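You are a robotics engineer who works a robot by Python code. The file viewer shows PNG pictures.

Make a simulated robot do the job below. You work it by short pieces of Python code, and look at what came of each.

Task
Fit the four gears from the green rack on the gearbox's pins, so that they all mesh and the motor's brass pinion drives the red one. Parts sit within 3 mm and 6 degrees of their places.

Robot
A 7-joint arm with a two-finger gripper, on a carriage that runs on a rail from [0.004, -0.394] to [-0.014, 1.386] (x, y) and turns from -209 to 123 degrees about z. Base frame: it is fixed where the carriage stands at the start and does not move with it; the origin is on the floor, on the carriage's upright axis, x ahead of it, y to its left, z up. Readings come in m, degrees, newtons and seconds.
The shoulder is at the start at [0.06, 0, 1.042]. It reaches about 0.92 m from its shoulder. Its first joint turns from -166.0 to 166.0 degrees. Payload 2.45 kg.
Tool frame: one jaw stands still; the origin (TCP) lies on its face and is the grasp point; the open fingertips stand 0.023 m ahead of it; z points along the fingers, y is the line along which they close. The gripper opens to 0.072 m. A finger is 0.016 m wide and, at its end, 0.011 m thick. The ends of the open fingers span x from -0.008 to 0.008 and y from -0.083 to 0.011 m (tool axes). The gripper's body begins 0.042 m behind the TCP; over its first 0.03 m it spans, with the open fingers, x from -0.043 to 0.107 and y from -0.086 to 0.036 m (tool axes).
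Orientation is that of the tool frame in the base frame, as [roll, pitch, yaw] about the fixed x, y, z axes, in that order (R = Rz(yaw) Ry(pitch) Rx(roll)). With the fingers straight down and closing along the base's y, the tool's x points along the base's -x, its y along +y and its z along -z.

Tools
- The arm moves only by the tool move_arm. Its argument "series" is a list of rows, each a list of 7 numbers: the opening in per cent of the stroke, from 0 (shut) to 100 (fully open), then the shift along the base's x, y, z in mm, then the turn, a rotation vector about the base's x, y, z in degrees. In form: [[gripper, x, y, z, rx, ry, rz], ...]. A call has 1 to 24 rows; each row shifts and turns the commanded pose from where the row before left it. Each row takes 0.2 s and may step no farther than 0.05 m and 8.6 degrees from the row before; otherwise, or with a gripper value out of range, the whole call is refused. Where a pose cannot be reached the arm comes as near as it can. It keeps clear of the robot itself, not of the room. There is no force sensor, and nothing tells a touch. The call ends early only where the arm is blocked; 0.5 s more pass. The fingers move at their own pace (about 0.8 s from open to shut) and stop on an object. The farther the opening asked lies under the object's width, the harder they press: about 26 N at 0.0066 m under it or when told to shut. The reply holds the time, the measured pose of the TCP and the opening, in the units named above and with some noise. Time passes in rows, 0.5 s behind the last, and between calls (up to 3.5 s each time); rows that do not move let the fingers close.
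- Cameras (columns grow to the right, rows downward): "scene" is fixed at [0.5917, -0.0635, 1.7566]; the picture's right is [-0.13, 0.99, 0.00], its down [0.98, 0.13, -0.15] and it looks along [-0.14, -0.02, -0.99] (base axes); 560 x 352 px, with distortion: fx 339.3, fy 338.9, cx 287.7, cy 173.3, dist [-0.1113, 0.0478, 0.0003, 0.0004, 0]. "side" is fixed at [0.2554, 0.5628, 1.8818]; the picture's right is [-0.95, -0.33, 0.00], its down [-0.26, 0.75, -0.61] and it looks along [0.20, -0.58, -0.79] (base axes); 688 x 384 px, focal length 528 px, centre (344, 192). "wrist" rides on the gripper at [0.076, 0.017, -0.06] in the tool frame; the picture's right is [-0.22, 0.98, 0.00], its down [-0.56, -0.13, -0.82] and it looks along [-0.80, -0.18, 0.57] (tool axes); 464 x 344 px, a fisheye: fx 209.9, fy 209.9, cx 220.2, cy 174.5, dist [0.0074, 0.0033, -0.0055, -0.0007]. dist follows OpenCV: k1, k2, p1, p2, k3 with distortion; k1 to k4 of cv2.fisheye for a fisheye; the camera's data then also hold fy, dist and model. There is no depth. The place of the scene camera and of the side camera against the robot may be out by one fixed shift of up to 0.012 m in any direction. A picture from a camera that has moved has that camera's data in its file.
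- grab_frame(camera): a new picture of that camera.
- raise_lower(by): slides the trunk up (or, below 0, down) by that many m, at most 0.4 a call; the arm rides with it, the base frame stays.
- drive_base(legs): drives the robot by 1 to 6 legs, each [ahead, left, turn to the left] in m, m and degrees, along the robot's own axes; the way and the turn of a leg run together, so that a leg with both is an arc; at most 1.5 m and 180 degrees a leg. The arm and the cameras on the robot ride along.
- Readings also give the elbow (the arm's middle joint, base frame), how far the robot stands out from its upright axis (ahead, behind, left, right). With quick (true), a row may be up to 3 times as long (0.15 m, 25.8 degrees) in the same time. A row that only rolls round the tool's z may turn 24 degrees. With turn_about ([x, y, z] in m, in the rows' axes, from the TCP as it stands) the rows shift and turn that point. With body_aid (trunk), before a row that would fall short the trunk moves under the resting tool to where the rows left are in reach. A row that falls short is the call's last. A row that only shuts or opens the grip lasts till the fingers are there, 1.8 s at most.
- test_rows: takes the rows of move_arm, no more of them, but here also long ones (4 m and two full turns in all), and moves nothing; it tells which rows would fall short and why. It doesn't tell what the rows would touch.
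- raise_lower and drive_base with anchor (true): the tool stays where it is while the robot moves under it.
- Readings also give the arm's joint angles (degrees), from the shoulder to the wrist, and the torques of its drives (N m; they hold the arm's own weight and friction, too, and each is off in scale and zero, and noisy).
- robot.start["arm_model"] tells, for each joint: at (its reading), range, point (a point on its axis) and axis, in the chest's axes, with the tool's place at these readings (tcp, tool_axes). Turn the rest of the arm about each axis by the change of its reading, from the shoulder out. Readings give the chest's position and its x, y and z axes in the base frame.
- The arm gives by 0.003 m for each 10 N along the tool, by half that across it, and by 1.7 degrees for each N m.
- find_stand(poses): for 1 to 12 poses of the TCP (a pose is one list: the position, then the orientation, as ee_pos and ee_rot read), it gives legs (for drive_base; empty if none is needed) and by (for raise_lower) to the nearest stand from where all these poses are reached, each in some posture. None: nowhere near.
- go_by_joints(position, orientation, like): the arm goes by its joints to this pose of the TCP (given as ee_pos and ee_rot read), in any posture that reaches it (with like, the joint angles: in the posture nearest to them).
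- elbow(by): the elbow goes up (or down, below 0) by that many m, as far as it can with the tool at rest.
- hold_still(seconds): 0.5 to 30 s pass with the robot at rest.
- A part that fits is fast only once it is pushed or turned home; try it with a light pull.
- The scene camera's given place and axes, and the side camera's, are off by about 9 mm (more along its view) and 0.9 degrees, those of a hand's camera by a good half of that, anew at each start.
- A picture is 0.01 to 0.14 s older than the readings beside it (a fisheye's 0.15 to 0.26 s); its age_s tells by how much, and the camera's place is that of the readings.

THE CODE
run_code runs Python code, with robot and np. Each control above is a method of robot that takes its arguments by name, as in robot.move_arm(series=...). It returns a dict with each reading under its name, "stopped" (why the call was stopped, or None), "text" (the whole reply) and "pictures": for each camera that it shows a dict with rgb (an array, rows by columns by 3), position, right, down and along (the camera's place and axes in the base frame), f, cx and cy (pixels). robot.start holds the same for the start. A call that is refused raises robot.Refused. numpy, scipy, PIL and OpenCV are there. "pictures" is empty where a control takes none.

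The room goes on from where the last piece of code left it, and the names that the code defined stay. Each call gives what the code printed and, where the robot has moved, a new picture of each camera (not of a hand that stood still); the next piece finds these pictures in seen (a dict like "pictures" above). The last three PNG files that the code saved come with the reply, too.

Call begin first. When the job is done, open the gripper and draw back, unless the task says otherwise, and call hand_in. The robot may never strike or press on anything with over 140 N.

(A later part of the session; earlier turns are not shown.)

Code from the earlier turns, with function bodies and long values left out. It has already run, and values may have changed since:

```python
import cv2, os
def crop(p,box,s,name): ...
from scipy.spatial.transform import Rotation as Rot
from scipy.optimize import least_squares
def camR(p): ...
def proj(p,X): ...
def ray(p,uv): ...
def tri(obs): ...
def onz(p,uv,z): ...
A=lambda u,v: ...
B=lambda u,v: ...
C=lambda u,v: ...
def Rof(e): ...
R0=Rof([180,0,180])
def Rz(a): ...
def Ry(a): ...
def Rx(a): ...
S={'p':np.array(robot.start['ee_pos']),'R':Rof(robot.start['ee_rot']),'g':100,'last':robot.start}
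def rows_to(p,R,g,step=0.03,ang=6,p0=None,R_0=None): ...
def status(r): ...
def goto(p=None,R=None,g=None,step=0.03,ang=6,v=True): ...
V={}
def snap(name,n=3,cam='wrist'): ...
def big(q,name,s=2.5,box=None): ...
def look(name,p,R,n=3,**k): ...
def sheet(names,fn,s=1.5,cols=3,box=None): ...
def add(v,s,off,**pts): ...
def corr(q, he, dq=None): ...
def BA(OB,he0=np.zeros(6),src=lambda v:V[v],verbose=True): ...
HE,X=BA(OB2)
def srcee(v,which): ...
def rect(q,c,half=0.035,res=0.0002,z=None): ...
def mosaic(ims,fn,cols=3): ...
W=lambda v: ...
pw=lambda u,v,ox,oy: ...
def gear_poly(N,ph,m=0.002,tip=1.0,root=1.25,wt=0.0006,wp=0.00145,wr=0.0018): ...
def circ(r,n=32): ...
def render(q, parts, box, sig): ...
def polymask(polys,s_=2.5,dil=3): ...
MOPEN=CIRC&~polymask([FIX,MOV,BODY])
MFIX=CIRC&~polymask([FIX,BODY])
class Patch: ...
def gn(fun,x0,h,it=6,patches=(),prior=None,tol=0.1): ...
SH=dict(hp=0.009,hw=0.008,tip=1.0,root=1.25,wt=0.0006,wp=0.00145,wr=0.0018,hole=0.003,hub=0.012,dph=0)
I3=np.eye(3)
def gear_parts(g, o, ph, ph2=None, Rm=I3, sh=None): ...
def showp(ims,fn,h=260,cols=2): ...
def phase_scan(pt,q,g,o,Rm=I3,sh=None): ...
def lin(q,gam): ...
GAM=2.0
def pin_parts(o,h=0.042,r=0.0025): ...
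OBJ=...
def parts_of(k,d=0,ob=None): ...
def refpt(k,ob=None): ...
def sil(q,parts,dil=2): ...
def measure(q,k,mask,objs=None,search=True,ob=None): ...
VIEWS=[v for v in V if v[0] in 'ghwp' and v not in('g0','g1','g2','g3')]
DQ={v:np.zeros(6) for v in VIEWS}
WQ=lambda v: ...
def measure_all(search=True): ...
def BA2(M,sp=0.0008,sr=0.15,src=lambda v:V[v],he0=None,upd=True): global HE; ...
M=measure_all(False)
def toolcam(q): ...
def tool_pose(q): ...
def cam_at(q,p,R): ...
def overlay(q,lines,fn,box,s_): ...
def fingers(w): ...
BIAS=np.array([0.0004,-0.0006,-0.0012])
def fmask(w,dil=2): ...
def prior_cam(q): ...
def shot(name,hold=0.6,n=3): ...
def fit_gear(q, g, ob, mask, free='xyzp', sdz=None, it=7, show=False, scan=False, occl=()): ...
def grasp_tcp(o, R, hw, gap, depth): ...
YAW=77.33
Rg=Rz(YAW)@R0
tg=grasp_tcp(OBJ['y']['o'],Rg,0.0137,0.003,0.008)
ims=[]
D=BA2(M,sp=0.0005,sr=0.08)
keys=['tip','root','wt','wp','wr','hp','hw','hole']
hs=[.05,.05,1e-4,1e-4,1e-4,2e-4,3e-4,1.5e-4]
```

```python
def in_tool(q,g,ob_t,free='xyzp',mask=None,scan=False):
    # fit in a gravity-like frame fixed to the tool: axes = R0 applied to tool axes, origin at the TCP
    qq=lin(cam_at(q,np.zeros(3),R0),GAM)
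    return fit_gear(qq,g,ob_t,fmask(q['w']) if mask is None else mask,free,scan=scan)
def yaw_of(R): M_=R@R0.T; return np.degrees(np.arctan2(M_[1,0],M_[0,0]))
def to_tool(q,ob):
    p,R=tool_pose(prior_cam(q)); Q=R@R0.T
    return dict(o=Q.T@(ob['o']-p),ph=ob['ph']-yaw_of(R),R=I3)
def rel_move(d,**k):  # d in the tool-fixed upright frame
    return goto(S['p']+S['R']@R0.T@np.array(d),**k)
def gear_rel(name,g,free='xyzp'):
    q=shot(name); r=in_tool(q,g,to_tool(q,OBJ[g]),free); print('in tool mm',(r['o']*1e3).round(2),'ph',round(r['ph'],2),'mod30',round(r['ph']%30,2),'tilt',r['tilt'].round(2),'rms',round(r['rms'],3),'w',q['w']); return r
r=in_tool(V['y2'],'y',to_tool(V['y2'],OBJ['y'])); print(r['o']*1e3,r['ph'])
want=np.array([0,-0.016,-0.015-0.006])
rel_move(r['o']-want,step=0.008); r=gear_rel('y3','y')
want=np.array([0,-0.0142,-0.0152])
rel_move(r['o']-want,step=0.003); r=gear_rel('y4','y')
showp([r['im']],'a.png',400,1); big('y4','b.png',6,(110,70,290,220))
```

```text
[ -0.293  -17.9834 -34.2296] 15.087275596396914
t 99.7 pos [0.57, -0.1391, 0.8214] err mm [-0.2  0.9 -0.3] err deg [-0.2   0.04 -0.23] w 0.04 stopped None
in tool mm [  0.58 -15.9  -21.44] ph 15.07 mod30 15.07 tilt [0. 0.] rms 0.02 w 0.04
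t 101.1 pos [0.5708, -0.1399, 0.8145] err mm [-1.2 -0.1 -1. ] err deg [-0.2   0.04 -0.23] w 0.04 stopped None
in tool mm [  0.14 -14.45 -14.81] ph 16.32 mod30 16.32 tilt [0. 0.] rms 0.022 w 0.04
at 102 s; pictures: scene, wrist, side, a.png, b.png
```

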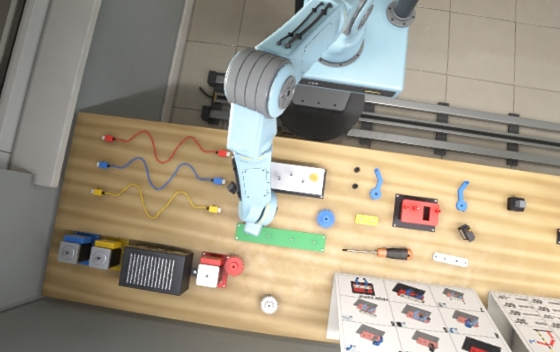

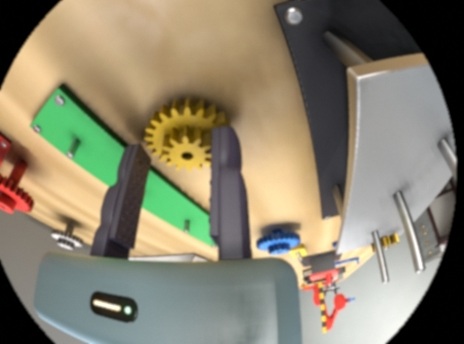

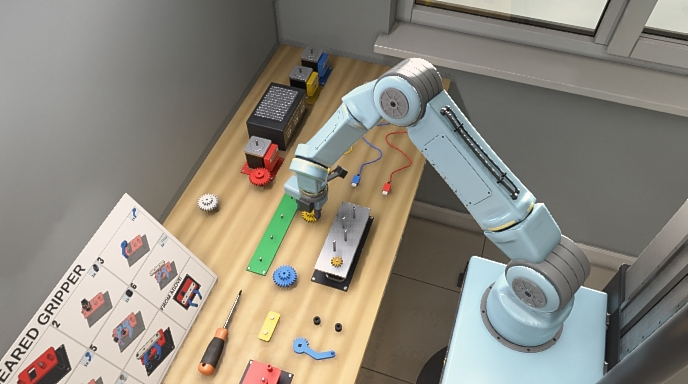

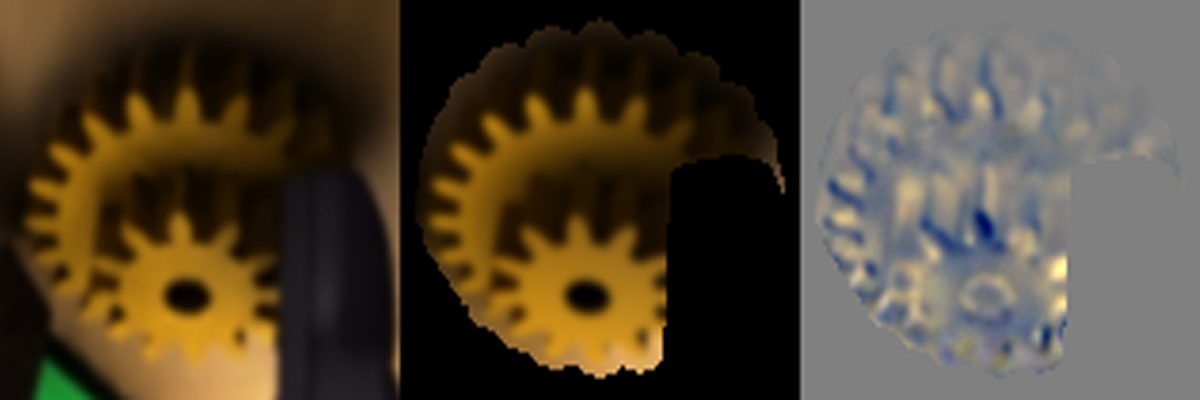

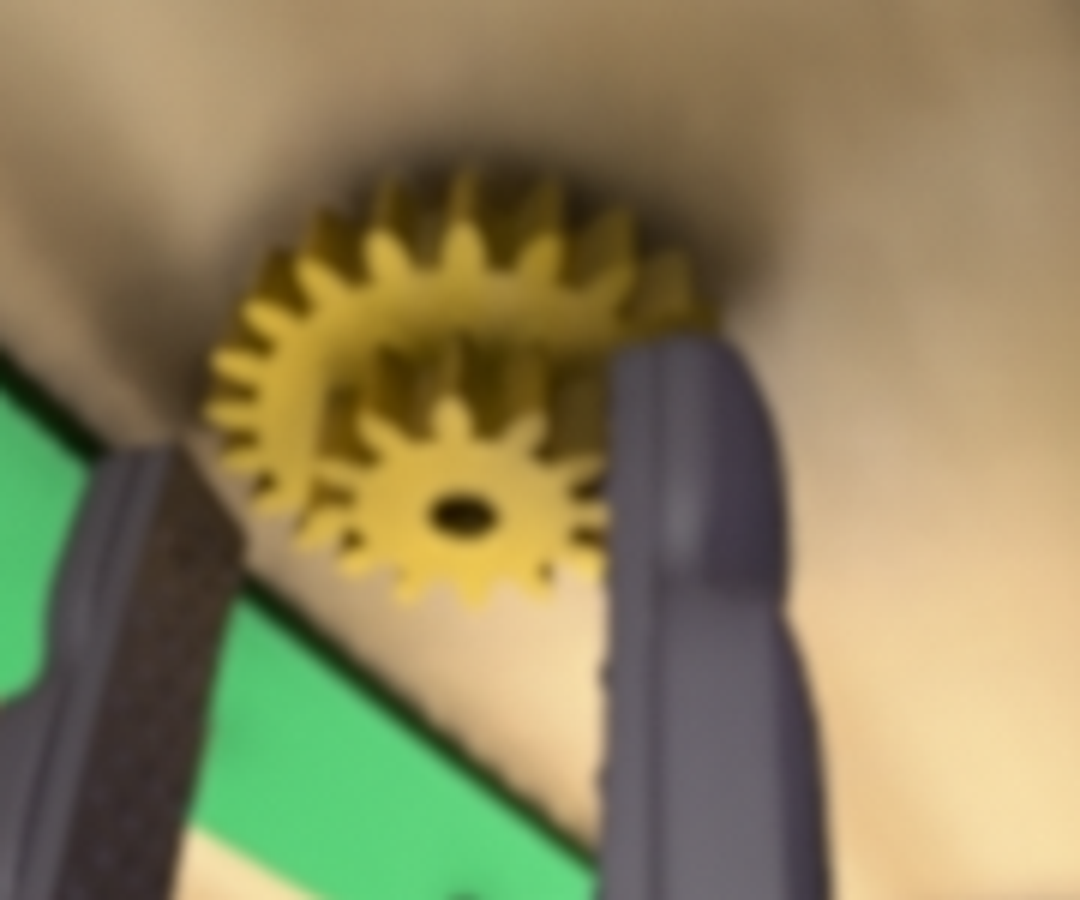

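```python
q=V['y4']; ob=dict(o=r['o'],ph=15.0)
ims=[]
for fr in ('xyzp','xyzpt'):
    r2=in_tool(q,'y',ob,fr); print(r2['o']*1e3,r2['ph'],r2['tilt'],r2['rms']); ims.append(r2['im'])
showp(ims,'a.png',400,1)
print(to_tool(q,OBJ['y']))
```

```text
[  0.246  -14.5029 -14.9308] 16.18577243572829 [0. 0.] 0.02176789787390757
[  0.1304 -14.4438 -14.9173] 15.204657112222428 [-1.9591 -0.0296] 0.019050910516428925
{'o': array([-0.0002, -0.0138, -0.0154]), 'ph': np.float64(15.175058509697465), 'R': array([[1., 0., 0.],
       [0., 1., 0.],
       [0., 0., 1.]])}
at 102 s; pictures: a.png
```

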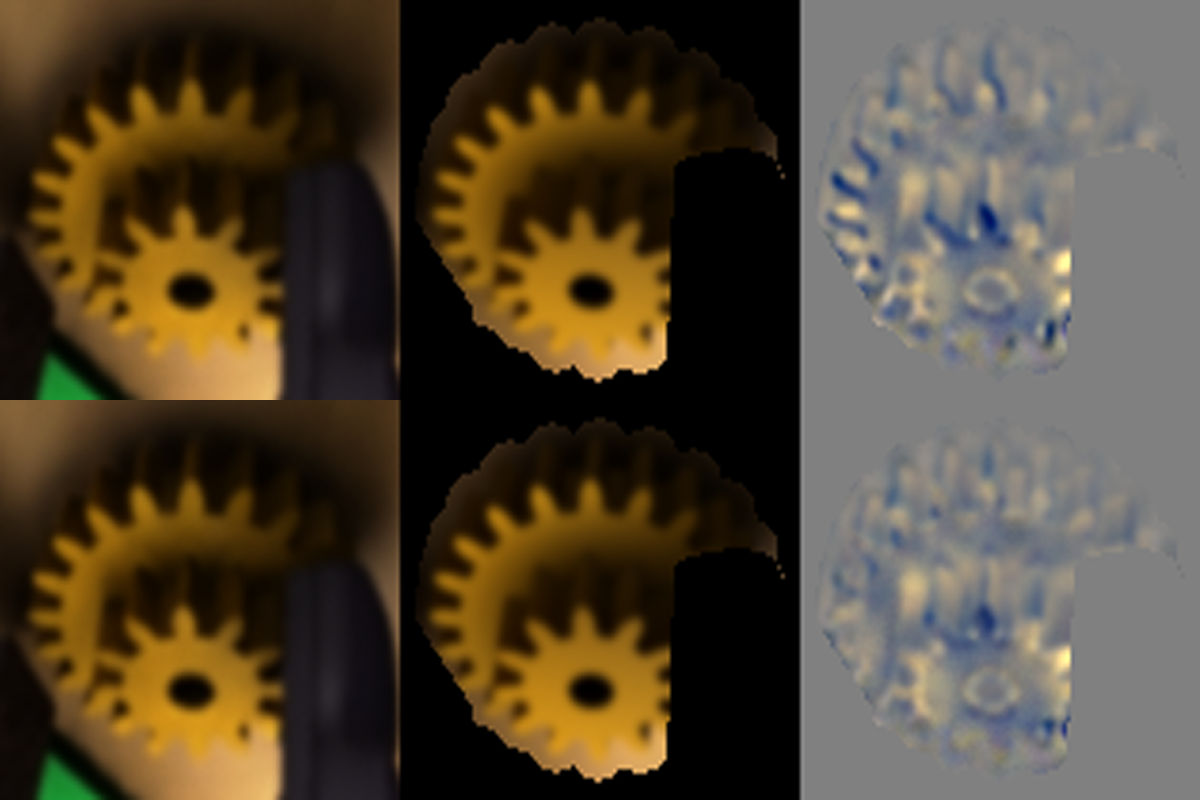

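```python
rel_move([0,0,0.0013]); r=gear_rel('y5','y','xyzpt')
r=in_tool(V['y3'],'y',to_tool(V['y3'],OBJ['y']),'xyzpt'); print(r['o']*1e3,r['ph'],r['tilt'],r['rms'])
print(V['y5']['position']-V['y4']['position'], S['last']['joint torques'])
```

```text
t 102.2 pos [0.5722, -0.1399, 0.8143] err mm [ 0.2 -0.1 -2.5] err deg [-0.22 -0.05 -0.23] w 0.04 stopped None
in tool mm [ -0.18 -14.25 -16.24] ph 15.13 mod30 15.13 tilt [ 0.05 -0.2 ] rms 0.02 w 0.04
[  0.541  -15.8876 -21.3744] 15.042520567237393 [-0.1277 -0.1698] 0.01976501400682246
[-0.0006  0.0006  0.0015] [0.2, -23.62, 1.33, -7.52, -0.16, -0.05, 0.0]
at 103 s; pictures: scene, wrist, side
```

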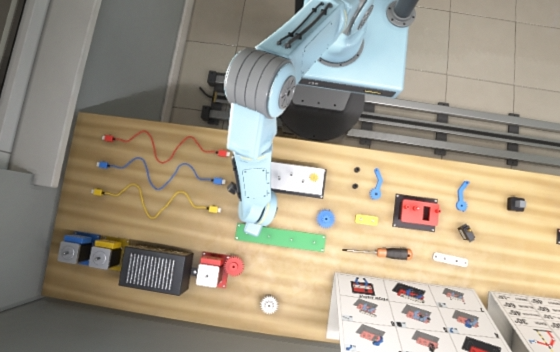

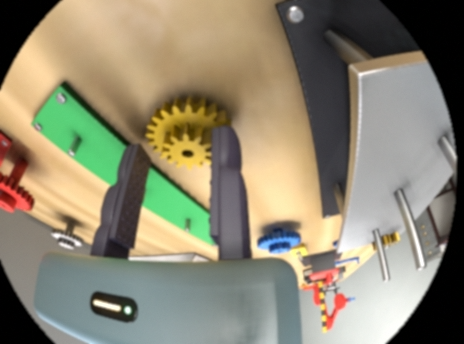

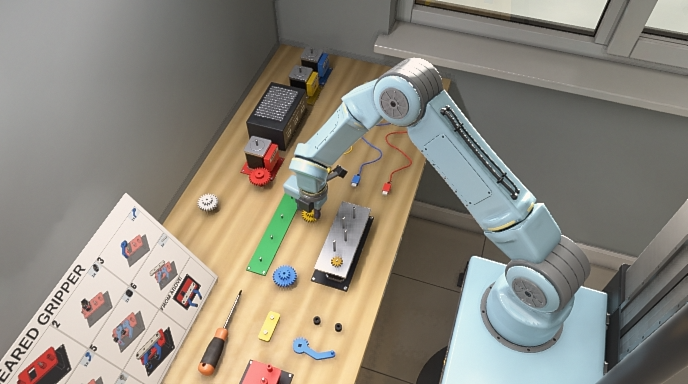

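```python
def grip(g):
    r=robot.move_arm(series=[[g,0,0,0,0,0,0]]); S['g']=g; S['last']=r; status(r); return r
grip(45); grip(22)
q=shot('y6'); r=in_tool(q,'y',r,'xyzpt'); print(r['o']*1e3,r['ph'],r['tilt'],Rot.from_matrix(r['R']).as_rotvec(degrees=True),r['rms']); im0=r['im']
rel_move([0,0,0.02],step=0.005)
q=shot('y7'); r=in_tool(q,'y',dict(o=r['o'],ph=r['ph']),'xyzpt'); print(r['o']*1e3,r['ph'],r['tilt'],r['rms'])
showp([im0,r['im']],'a.png',400,1); big('y7','b.png',6,(110,70,290,220))
```

```text
t 103.4 pos [0.5722, -0.1399, 0.8143] err mm [ 0.2 -0.1 -2.5] err deg [-0.22 -0.05 -0.23] w 0.0321 stopped None
t 104.2 pos [0.5721, -0.1399, 0.8142] err mm [ 0.1 -0.1 -2.6] err deg [-0.2   0.04 -0.23] w 0.0257 stopped None
[ -0.1032 -13.4066 -16.1368] 14.995480019198535 [0.6511 0.1318] [ 0.5235 -0.0379 -0.0008] 0.015600477709411848
t 106.0 pos [0.5711, -0.1385, 0.8357] err mm [-0.9  1.3 -1.1] err deg [-0.22 -0.05 -0.23] w 0.0257 stopped None
[ -0.4577 -13.2281 -15.7887] 15.0627424227936 [0.4116 0.0466] 0.0217937556568702
at 107 s; pictures: scene, wrist, side, a.png, b.png
```

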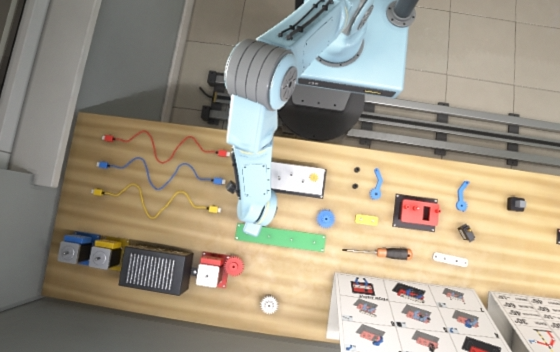

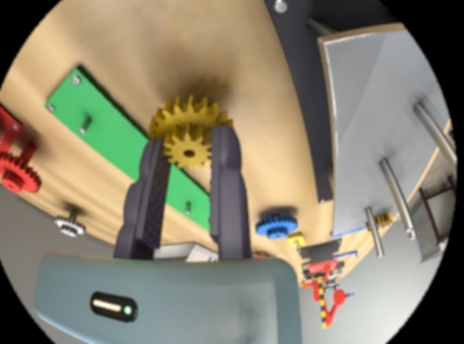

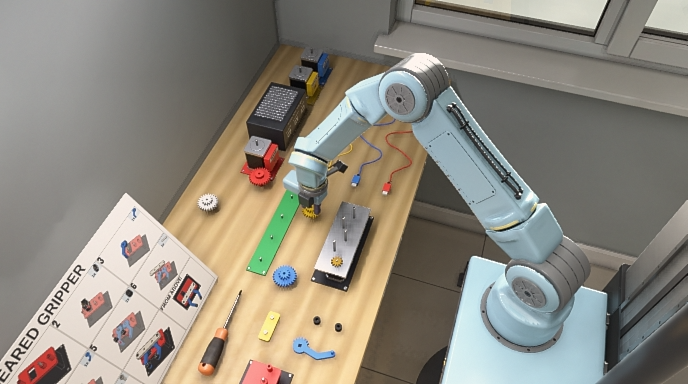

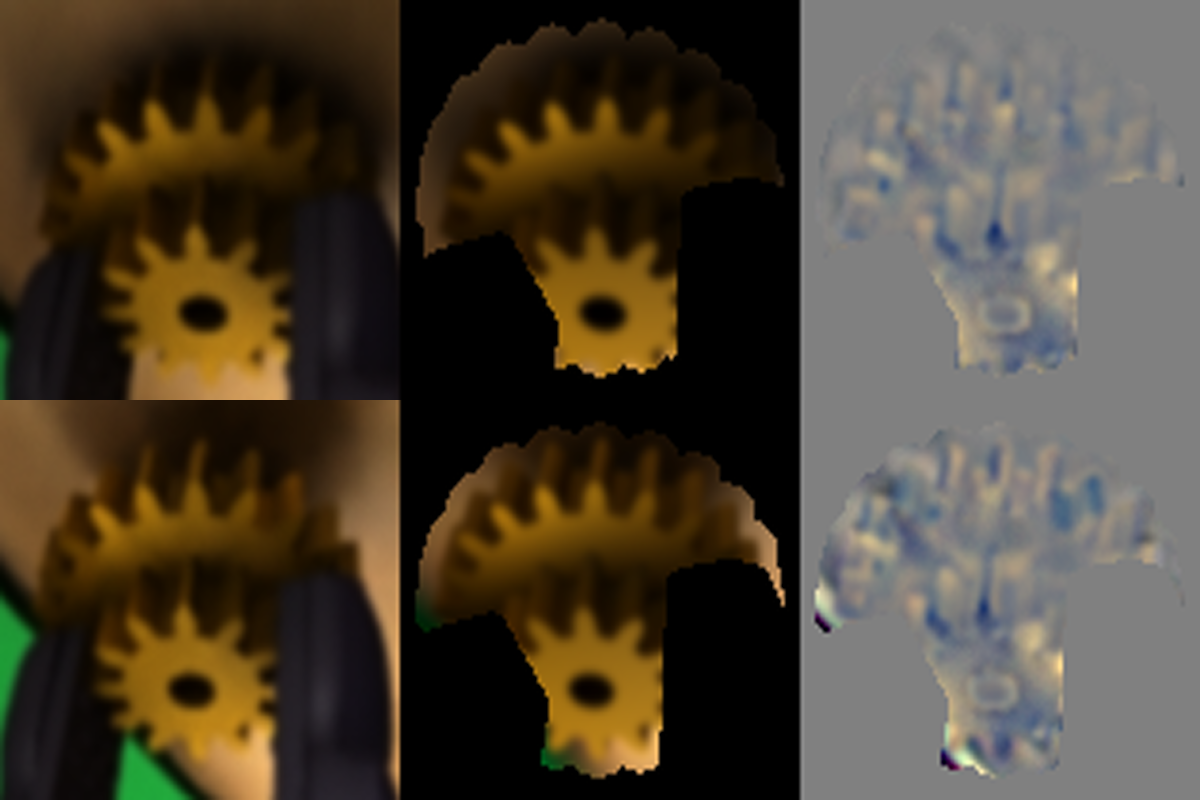

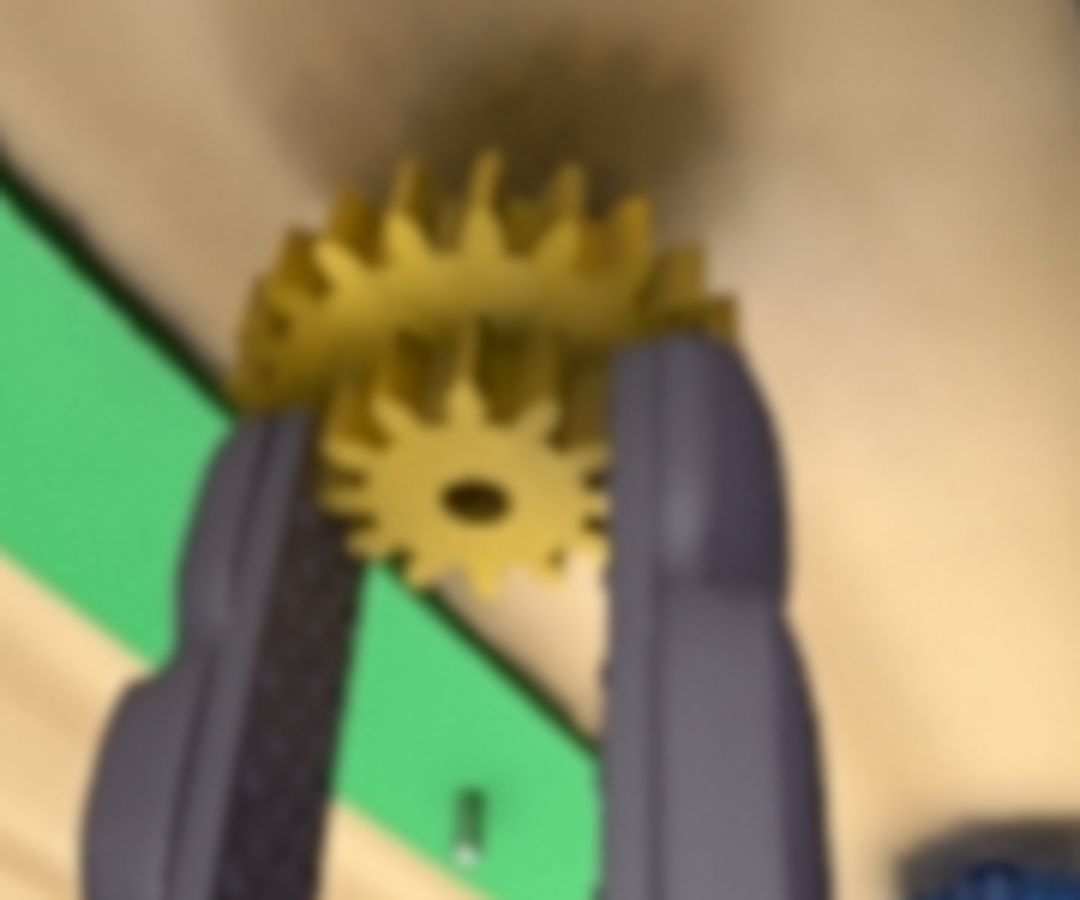

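```python
phs=[]
for v in ['p6','p7','g9','h0','p5','p10']:
    q=lin(WQ(v),GAM); r_=fit_gear(q,'p',OBJ['p'],MOPEN,'xyp'); phs.append(r_['ph'])
print(np.round(phs,2)); OBJ['p']['ph']=float(np.median(phs))
def mesh_phase(A_,a,N1,B_,N2):
    th=np.degrees(np.arctan2(B_[1]-A_[1],B_[0]-A_[0])); u1=(th-a)*N1/360
    return (th+180-(0.5-u1)*360/N2)%(360/N2)
def near(x,per,to): return to+(x-to+per/2)%per-per/2
def held_parts(q,g,H):
    p,R=tool_pose(q); Q=R@R0.T; sh=dict(SH,**OBJ[g].get('sh',{}))
    o=p+Q@H['o']; Rm=Q@H.get('R',I3)
    return [(circ(0.007),-H['len'],-0.017,o,Rm,'s')]+gear_parts(g,o,H['ph'],Rm=Rm,sh=sh)
def locate(q,objs,held=None,sp=0.0005,sr=0.08,verbose=True,occ=None):
    q0=lin(prior_cam(q),GAM); mask=fmask(q['w'])
    if held:
        for pr in held_parts(q0,*held): mask=mask&~sil(q0,[pr],3)
    dq=np.zeros(6)
    for it in range(2):
        qq=corr(q0,np.zeros(6),dq); Mm={}
        for k in objs:
            m=measure(qq,k,mask,occ if occ is not None else objs,search=(it==0))
            if m: Mm[k]=m
        sc=np.r_[[np.radians(sr)]*3,[sp]*3]
        def res(x,det=False):
            qq=corr(q0,np.zeros(6),x); out=[x/sc]; D={}
            for k,m in Mm.items():
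                e=m['L']@(proj(qq,OBJ[k]['o']+[0,0,m['dz']])[0]-m['uv']); D[k]=(e*m['sd']).round(2).tolist(); out.append(e/np.sqrt(np.sqrt(1+e**2/2)))
            return D if det else np.concatenate(out)
        so=least_squares(res,dq,x_scale=1e-3); dq=so.x
    sd=np.sqrt(np.diag(np.linalg.inv(so.jac.T@so.jac)))
    qq=corr(q0,np.zeros(6),dq); p,R=tool_pose(qq)
    if verbose: print('  locate: shift',(dq[3:]*1e3).round(2),'sd',(sd[3:]*1e3).round(2),'true-cmd',((p-q['cmd_p'])*1e3).round(2),'res',res(dq,True))
    qq['M']=Mm; return qq
def report(name,g,H,pin,objs,refit=True,occ=None):
    q=shot(name)
    if refit:
        r=in_tool(q,g,dict(o=H['o'],ph=H['ph']),'xyzpt'); print('  in hand',(r['o']*1e3).round(2),round(r['ph'],2),r['tilt'].round(2),round(r['rms'],3)); S['fit']=r
    qq=locate(q,objs,(g,H),occ=occ); p,R=tool_pose(qq); Q=R@R0.T
    top=p+Q@H['o']; ax=Q@H.get('R',I3)[:,2]; bot=top-ax*H['len']
    print('  top-pin',((top-OBJ[pin]['o'])*1e3).round(2),'bottom-pin',((bot-OBJ[pin]['o'])*1e3).round(2),'top z',round(top[2]*1e3,2),'axis deg',np.degrees(ax[:2]).round(2),'phase',round(H['ph']+yaw_of(R),2))
    S['qq']=qq; return top,bot,H['ph']+yaw_of(R)
def tiltR(t): return Rot.from_rotvec([t[0],t[1],0],degrees=True).as_matrix()
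def pose_for(H,top,yaw):
    Q=Rz(yaw)@H.get('R',I3).T; return np.array(top)-Q@H['o'],Q@R0
H=dict(o=np.array([-0.0002,-0.01335,-0.0161]),ph=15.0,R=tiltR([0.45,0]),len=0.019)
b=mesh_phase(OBJ['p']['o'],OBJ['p']['ph'],12,OBJ[1]['o'],22); YAW=near(b-H['ph'],360/22,90); print(b,YAW)
goto(S['p']+[0,0,0.09])
p,R=pose_for(H,[*OBJ[1]['o'][:2],0.915],YAW); goto(p-BIAS,R)
STAT=['p',1,2,3,4,'b','r']
report('y8','y',H,1,STAT)
p,R=pose_for(H,[*OBJ[1]['o'][:2],0.894],YAW); goto(p-BIAS,R,step=0.01)
top,bot,ph=report('y9','y',H,1,STAT)
big('y9','a.png',4,(60,0,400,260)); showp([m['im'] for m in S['qq']['M'].values()]+[S['fit']['im']],'b.png',200,2)
```

```text
[1.47 0.87 0.93 1.14 0.65 0.72]
11.11987550724588 94.30169368906405
t 107.7 pos [0.5705, -0.1387, 0.9265] err mm [-1.5  1.1 -0.3] err deg [-0.2   0.04 -0.23] w 0.0257 stopped None
t 109.1 pos [0.4686, -0.0377, 0.9312] err mm [-0.9  0.4 -1. ] err deg [ 0.01 -0.15 -0.3 ] w 0.0257 stopped None
  in hand [  0.   -13.61 -16.26] 14.16 [-0.64 -1.47] 0.05
  locate: shift [-0.36 -0.19 -0.13] sd [0.23 0.37 0.47] true-cmd [-1.06 -0.7  -1.59] res {1: [-0.04, 0.21], 2: [0.01, 0.52]}
  top-pin [-1.45 -0.17 44.34] bottom-pin [-1.44 -0.16 25.34] top z 914.62 axis deg [-0.04 -0.05] phase 108.95
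t 110.5 pos [0.4687, -0.0384, 0.9097] err mm [-0.8 -0.3 -1.5] err deg [ 0.   -0.05 -0.2 ] w 0.0257 stopped None
  in hand [  0.33 -13.7  -16.35] 14.4 [-0.65 -1.79] 0.043
  locate: shift [-0.77 -0.34  0.09] sd [0.2  0.19 0.46] true-cmd [-1.59 -1.23 -1.25] res {2: [-0.12, -0.37], 3: [0.07, -0.08]}
  top-pin [-1.98 -0.73 23.68] bottom-pin [-1.97 -0.74  4.68] top z 893.95 axis deg [-0.02  0.03] phase 108.94
at 111 s; pictures: scene, wrist, side, a.png, b.png
```

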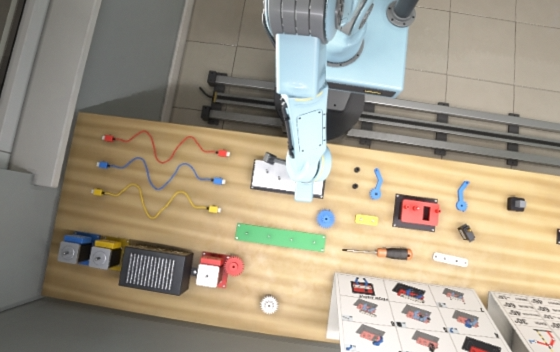

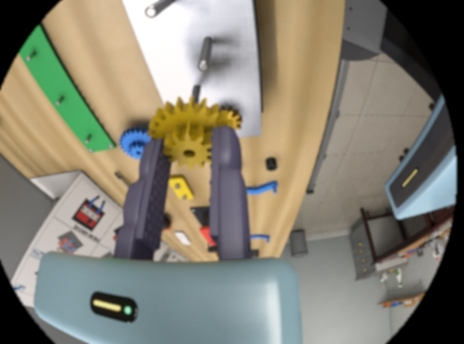

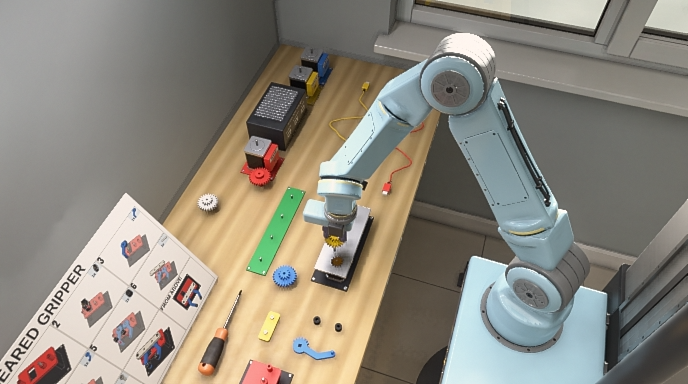

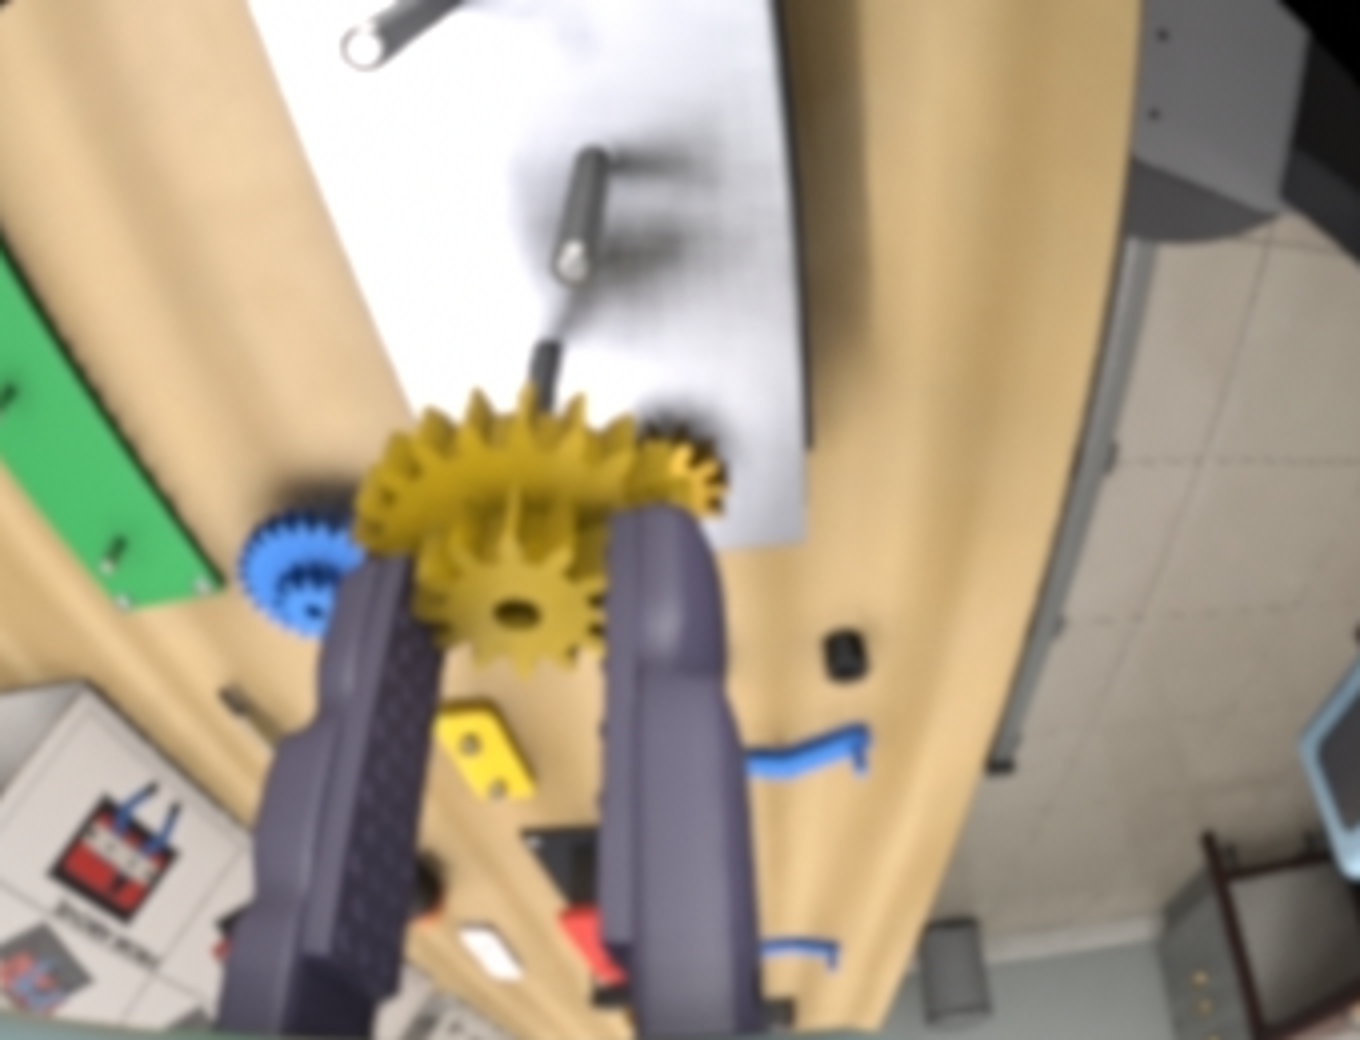

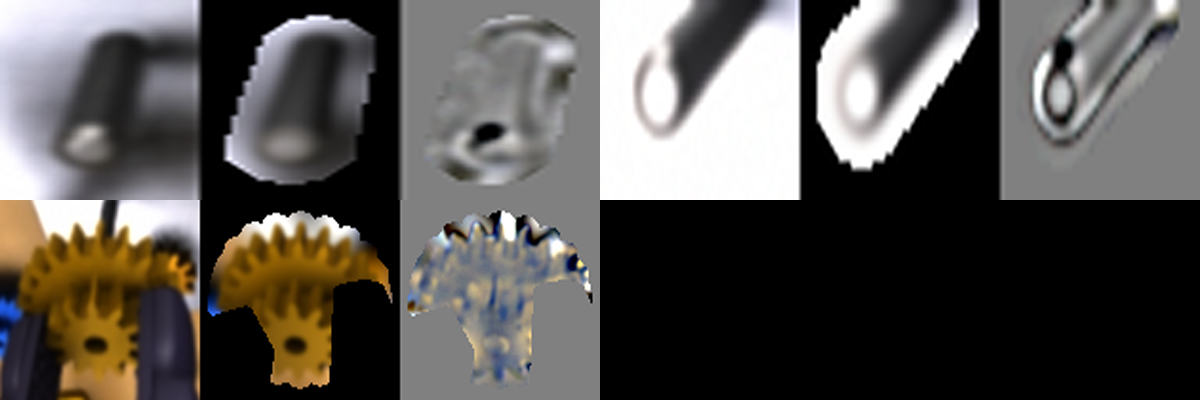

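```python
def measure(q,k,mask,objs=None,search=True,ob=None):
    ob=ob or OBJ[k]; c=refpt(k,ob); d=c-q['position']; dist=np.linalg.norm(d); d/=dist
    if d@q['along']<0.3 or dist>0.34: return None
    mk=mask.copy(); ispin=isinstance(k,int)
    for j in (objs if objs is not None else OBJ):
        if j==k or (refpt(j)-q['position'])@q['along']<0.01: continue
        if isinstance(j,int) or ispin or np.linalg.norm(refpt(j)-q['position'])<dist or OBJ[j].get('on'): mk&=~sil(q,parts_of(j),2)
    pt=Patch(q,parts_of(k,0,ob),mk,sig=1.2,pad=5)
    if not pt.ok or pt.frac<(0.12 if ispin else 0.3): return None
    if ispin:  # refer to the middle of the part that is seen
        zs=np.linspace(-ob['h'],0,30); uv=np.round(proj(q,ob['o']+np.outer(zs,[0,0,1]))).astype(int)
        ok=np.array([0<=u<464 and 0<=v<344 and mk[v,u] for u,v in uv])
        if ok.sum()<4: return None
        c=ob['o']+[0,0,zs[ok].mean()]; d=c-q['position']; dist=np.linalg.norm(d); d/=dist
    e1=np.cross(d,[0,0,1.]); e1/=np.linalg.norm(e1); e2=np.cross(d,e1); E=np.stack([e1,e2],1)*dist/q['f']
    f=lambda x,show=False:pt.res(q,parts_of(k,E@x,ob),None,show)
    x0=np.zeros(2)
    if search: x0=np.array(min((np.sum(f(np.array([a,b]))**2),a,b) for a in (-1.5,0,1.5) for b in ((0,) if ispin else (-1.5,0,1.5)))[1:])
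    x,rms,sd=gn(f,x0,[.3,.3],6,[pt],prior=(lambda x:[x[1]*0.01]))
    sd=np.hypot(sd,[0.15,0.8] if ispin else ([0.25,0.25] if k in 'pr' else [0.15,0.15]))*(1 if pt.frac>0.55 else 1.6)
    c2=c+E@x; uv=proj(q,c2)[0]; Jm=np.stack([proj(q,c2+E[:,i])[0]-uv for i in (0,1)],1)
    return dict(uv=uv,L=np.diag(1/sd)@np.linalg.inv(Jm),x=x,sd=sd,rms=rms,im=f(x,True),dz=c[2]-ob['o'][2])
def hole_uv(q,H):
    uv=proj(cam_at(q,np.zeros(3),R0),H['o'])[0]; u0,v0=np.round(uv).astype(int)
    a=q['img'][v0-7:v0+8,u0-8:u0+9].sum(2); ring=np.median(np.r_[a[0],a[-1],a[:,0],a[:,-1]]); w=np.clip((ring-a)/(ring-a.min())-0.3,0,None)
    vv,uu=np.mgrid[v0-7:v0+8,u0-8:u0+9]; return np.array([(w*uu).sum(),(w*vv).sum()])/w.sum()-uv
print([hole_uv(V[v],H).round(2) for v in ('y6','y7','y8','y9')])
locate(V['y9'],STAT,('y',H))
goto(S['p']+[0.0018,0.0007,-0.001]); top,bot,ph=report('y10','y',H,1,STAT,False)
```

```text
[array([-0.08, -0.09]), array([-0.13, -0.11]), array([-0.22, -0.29]), array([-0.19, -0.31])]
  locate: shift [-0.71 -0.33  0.22] sd [0.22 0.18 0.36] true-cmd [-1.48 -1.22 -1.1 ] res {1: [0.21, -0.79], 2: [-0.29, -0.22], 3: [0.07, 0.17], 'b': [0.08, -0.06]}
t 111.6 pos [0.4708, -0.0375, 0.9096] err mm [-0.5 -0.1 -0.6] err deg [ 0.   -0.05 -0.3 ] w 0.0257 stopped None
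  locate: shift [-0.5  -0.2  -0.02] sd [0.19 0.17 0.36] true-cmd [-1.3  -0.84 -0.89] res {1: [0.11, -0.79], 2: [-0.09, -0.25], 3: [0.02, 0.43], 'b': [0.2, 0.03]}
  top-pin [ 0.1   0.39 23.04] bottom-pin [0.1  0.41 4.04] top z 893.32 axis deg [-0.01 -0.06] phase 108.95
at 112 s; pictures: scene, wrist, side
```

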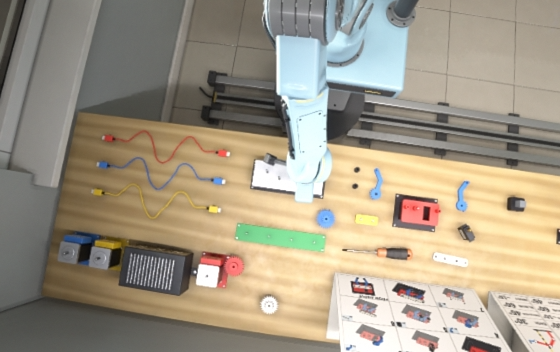

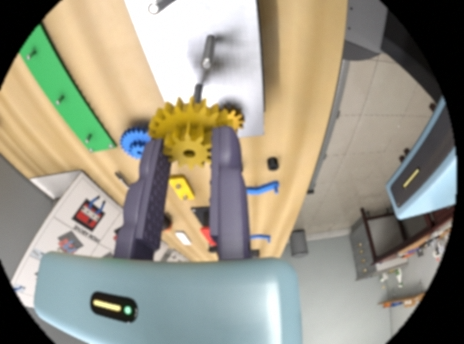

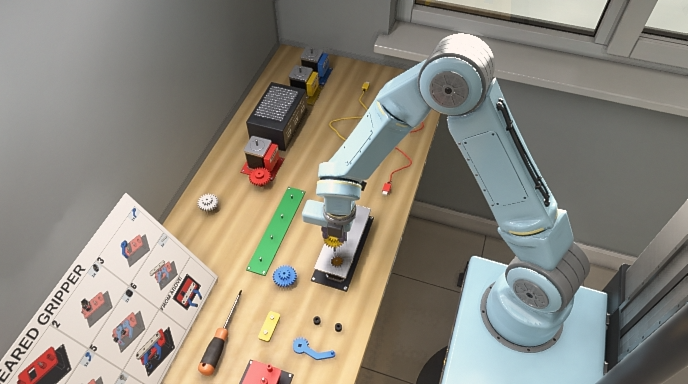

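```python
def step(name,g,H,pin,objs,d,R=None,occ=None,st=0.002):
    goto(S['p']+np.array(d)/1000,R,step=st,ang=2); out=report(name,g,H,pin,objs,False,occ); print('  hole px',hole_uv(V[name],H).round(2),'tq',S['last']['joint torques']); return out
top,bot,ph=step('y11','y',H,1,STAT,[0,-0.3,-3])
if np.linalg.norm((bot-OBJ[1]['o'])[:2])<0.0006:
    top,bot,ph=step('y12','y',H,1,STAT,[0,0,-2.5])
    top,bot,ph=step('y13','y',H,1,STAT,[0,0,-2.5])
```

```text
t 112.8 pos [0.471, -0.0355, 0.9064] err mm [-0.3  2.2 -0.8] err deg [ 0.   -0.05 -0.3 ] w 0.0257 stopped None
  locate: shift [-1.13 -0.72  0.11] sd [0.2  0.17 0.36] true-cmd [-1.19 -0.44 -0.76] res {1: [0.11, -0.61], 2: [-0.21, -0.03], 3: [0.09, 0.38], 'b': [0.01, -0.06]}
  top-pin [ 0.23  0.48 20.18] bottom-pin [0.25 0.49 1.18] top z 890.45 axis deg [-0.06 -0.04] phase 108.91
  hole px [-0.19 -0.31] tq [0.23, -17.54, 1.43, -7.07, -0.17, -0.07, 0.02]
t 114.1 pos [0.4704, -0.037, 0.9037] err mm [-0.9  0.7 -1. ] err deg [ 0.   -0.05 -0.3 ] w 0.0257 stopped None
  locate: shift [-0.85 -0.62  0.17] sd [0.19 0.17 0.36] true-cmd [-1.23 -0.85 -0.95] res {2: [-0.13, -0.37], 3: [0.09, 0.28], 'b': [0.08, -0.06]}
  top-pin [ 0.19  0.07 17.5 ] bottom-pin [ 0.21  0.08 -1.5 ] top z 887.77 axis deg [-0.06 -0.02] phase 108.91
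  hole px [-0.19 -0.29] tq [0.15, -17.75, 1.33, -6.85, -0.17, -0.07, 0.03]
t 115.3 pos [0.4701, -0.0378, 0.9008] err mm [-1.2 -0.1 -1.4] err deg [ 0.   -0.05 -0.3 ] w 0.0257 stopped None
  locate: shift [-0.69 -0.35  0.3 ] sd [0.19 0.17 0.36] true-cmd [-1.25 -0.95 -0.52] res {2: [-0.13, -0.63], 3: [0.06, 0.3], 'b': [0.2, -0.1]}
  top-pin [ 0.17 -0.02 15.41] bottom-pin [ 0.18 -0.02 -3.59] top z 885.68 axis deg [-0.03 -0.02] phase 108.96
  hole px [-0.18 -0.32] tq [0.34, -17.87, 1.38, -6.93, -0.16, -0.08, 0.04]
at 116 s; pictures: scene, wrist, side
```

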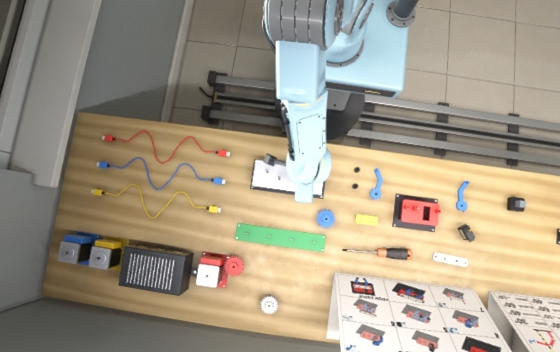

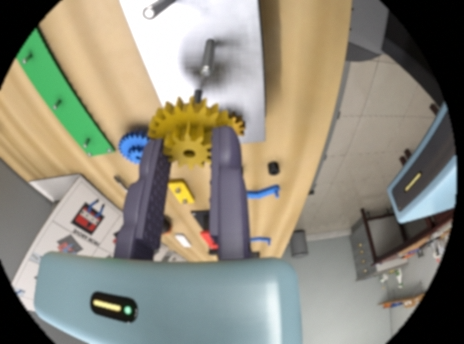

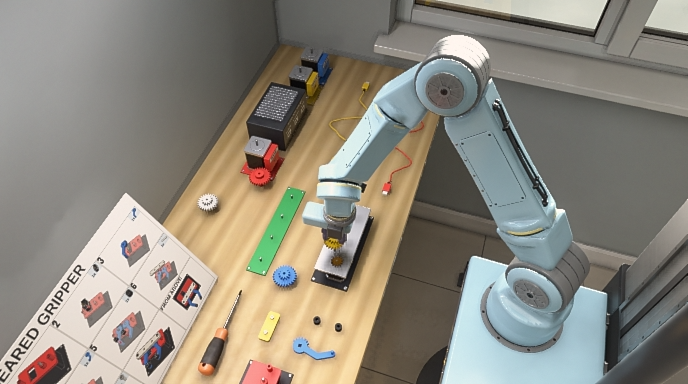

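```python
top,bot,ph=step('y14','y',H,1,STAT,[0,0,-5])
if top[2]<0.8817:
    top,bot,ph=step('y15','y',H,1,STAT,[0,0,-10],st=0.003)
    top,bot,ph=step('y16','y',H,1,STAT,[0,0,-10],st=0.003)
    big('y16','a.png',6,(110,40,290,220))
```

```text
t 117.0 pos [0.4704, -0.0375, 0.8957] err mm [-0.9  0.2 -1.5] err deg [ 0.   -0.05 -0.3 ] w 0.0257 stopped None
  locate: shift [-0.99 -0.57  0.12] sd [0.17 0.16 0.35] true-cmd [-1.13 -0.9  -1.31] res {2: [-0.09, -0.51], 3: [0.07, 0.64], 'b': [0.03, -0.04]}
  top-pin [0.28 0.03 9.63] bottom-pin [ 0.29  0.03 -9.37] top z 879.9 axis deg [-0.02 -0.02] phase 108.94
  hole px [-0.18 -0.29] tq [0.31, -17.83, 1.23, -6.71, -0.15, -0.1, 0.05]
t 118.6 pos [0.4703, -0.0376, 0.8867] err mm [-1.   0.1 -0.5] err deg [ 0.01 -0.15 -0.3 ] w 0.0257 stopped None
  locate: shift [-0.94 -0.39  0.19] sd [0.16 0.15 0.34] true-cmd [-1.34 -0.94 -0.44] res {2: [-0.09, -0.76], 3: [0.06, 0.34], 'b': [0.04, -0.04]}
  top-pin [ 0.09 -0.04  0.5 ] bottom-pin [  0.11  -0.04 -18.5 ] top z 870.77 axis deg [-0.07  0.  ] phase 108.89
  hole px [-0.61  0.7 ] tq [0.2, -18.23, 1.21, -6.71, -0.13, -0.08, 0.01]
t 120.3 pos [0.4707, -0.0378, 0.8762] err mm [-0.6 -0.1 -1. ] err deg [ 0.   -0.05 -0.3 ] w 0.0257 stopped None
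  locate: shift [-1.07 -0.47  0.11] sd [0.16 0.13 0.32] true-cmd [-1.41 -1.09 -1.06] res {2: [-0.14, -0.03], 3: [0.05, -0.1], 'b': [0.07, -0.03]}
  top-pin [  0.01  -0.17 -10.12] bottom-pin [  0.02  -0.15 -29.12] top z 860.15 axis deg [-0.04 -0.04] phase 108.92
  hole px [1.98 0.81] tq [0.47, -18.29, 0.9, -6.42, -0.18, -0.14, 0.0]
at 121 s; pictures: scene, wrist, side, a.png
```

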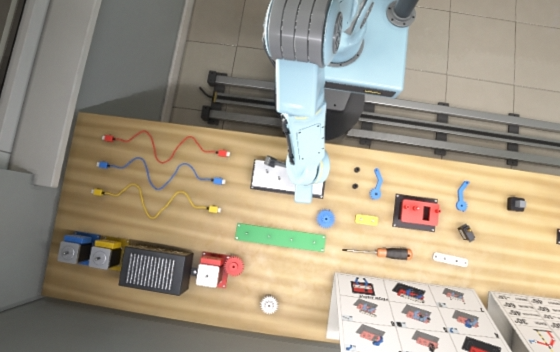

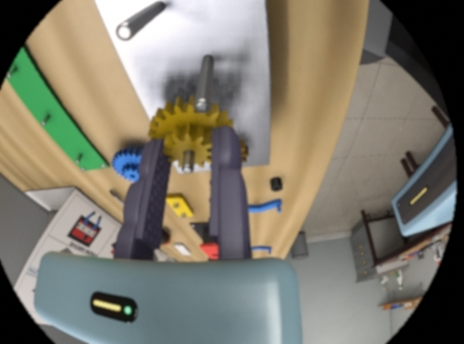

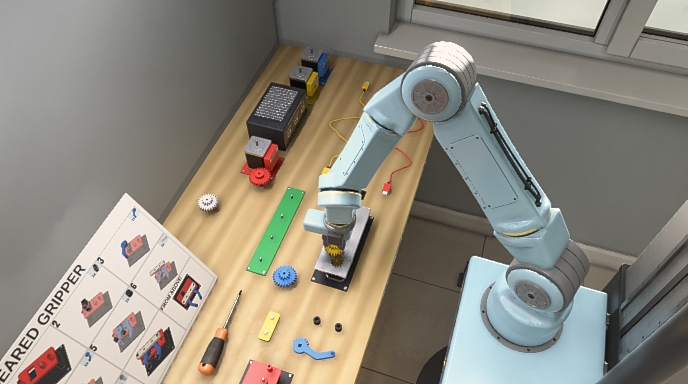

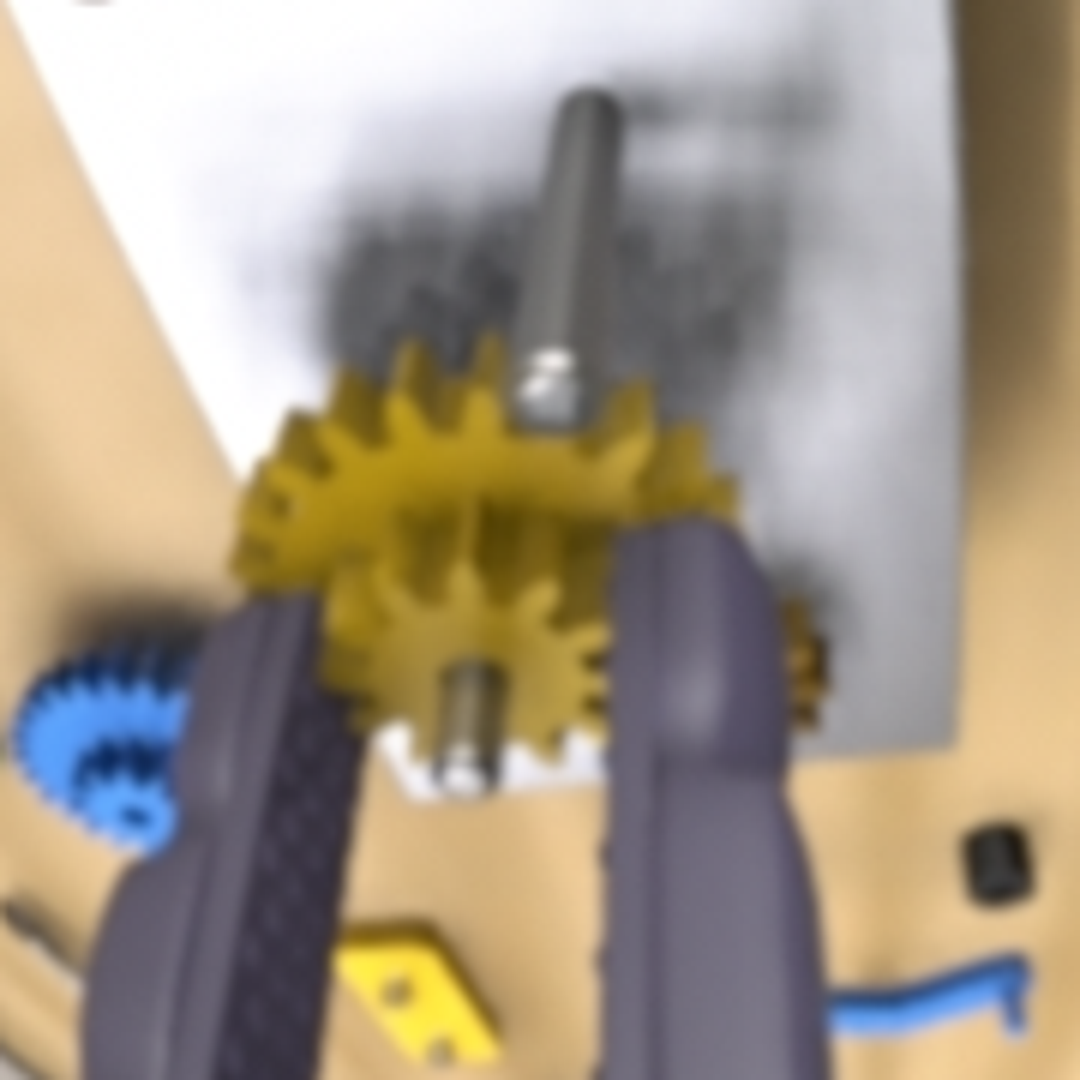

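```python
def twist(H,a,dz=0,**k):
    c=S['p']+S['R']@R0.T@H['o']; R=Rz(a)@S['R']; return goto(c-R@R0.T@H['o']+[0,0,dz/1000],R,**k)
twist(H,0.4)
top,bot,ph=step('y17','y',H,1,STAT,[0.1,0.1,-4])
top,bot,ph=step('y18','y',H,1,STAT,[0,0,-3])
```

```text
t 121.2 pos [0.4707, -0.038, 0.8763] err mm [-0.6 -0.2 -0.9] err deg [ 0.   -0.05 -0.4 ] w 0.0257 stopped None
t 122.1 pos [0.4704, -0.0372, 0.8725] err mm [-1.   0.5 -0.7] err deg [ 0.01 -0.15 -0.3 ] w 0.0257 stopped None
  locate: shift [-1.16 -0.76  0.42] sd [0.16 0.13 0.32] true-cmd [-1.56 -1.06 -0.48] res {2: [-0.18, -0.46], 3: [0.1, -0.07], 'b': [0.02, -0.1]}
  top-pin [ -0.03  -0.03 -13.53] bottom-pin [  0.01  -0.03 -32.53] top z 856.74 axis deg [-0.1  -0.01] phase 109.4
  hole px [1.94 0.41] tq [0.17, -18.4, 1.13, -6.13, -0.17, -0.08, 0.04]
t 123.3 pos [0.4701, -0.037, 0.8698] err mm [-1.3  0.7 -0.4] err deg [ 0.01 -0.15 -0.3 ] w 0.0257 stopped None
  locate: shift [-1.05 -0.74 -0.24] sd [0.16 0.12 0.31] true-cmd [-1.65 -1.13 -1.1 ] res {1: [-0.18, 0.86], 2: [-0.1, -0.22], 3: [0.04, 0.34], 'b': [0.11, -0.0]}
  top-pin [ -0.14  -0.11 -17.16] bottom-pin [ -0.13  -0.1  -36.16] top z 853.11 axis deg [-0.03 -0.  ] phase 109.37
  hole px [1.94 0.28] tq [0.24, -18.79, 1.13, -5.97, -0.15, -0.05, 0.03]
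at 124 s; pictures: scene, wrist, side
```

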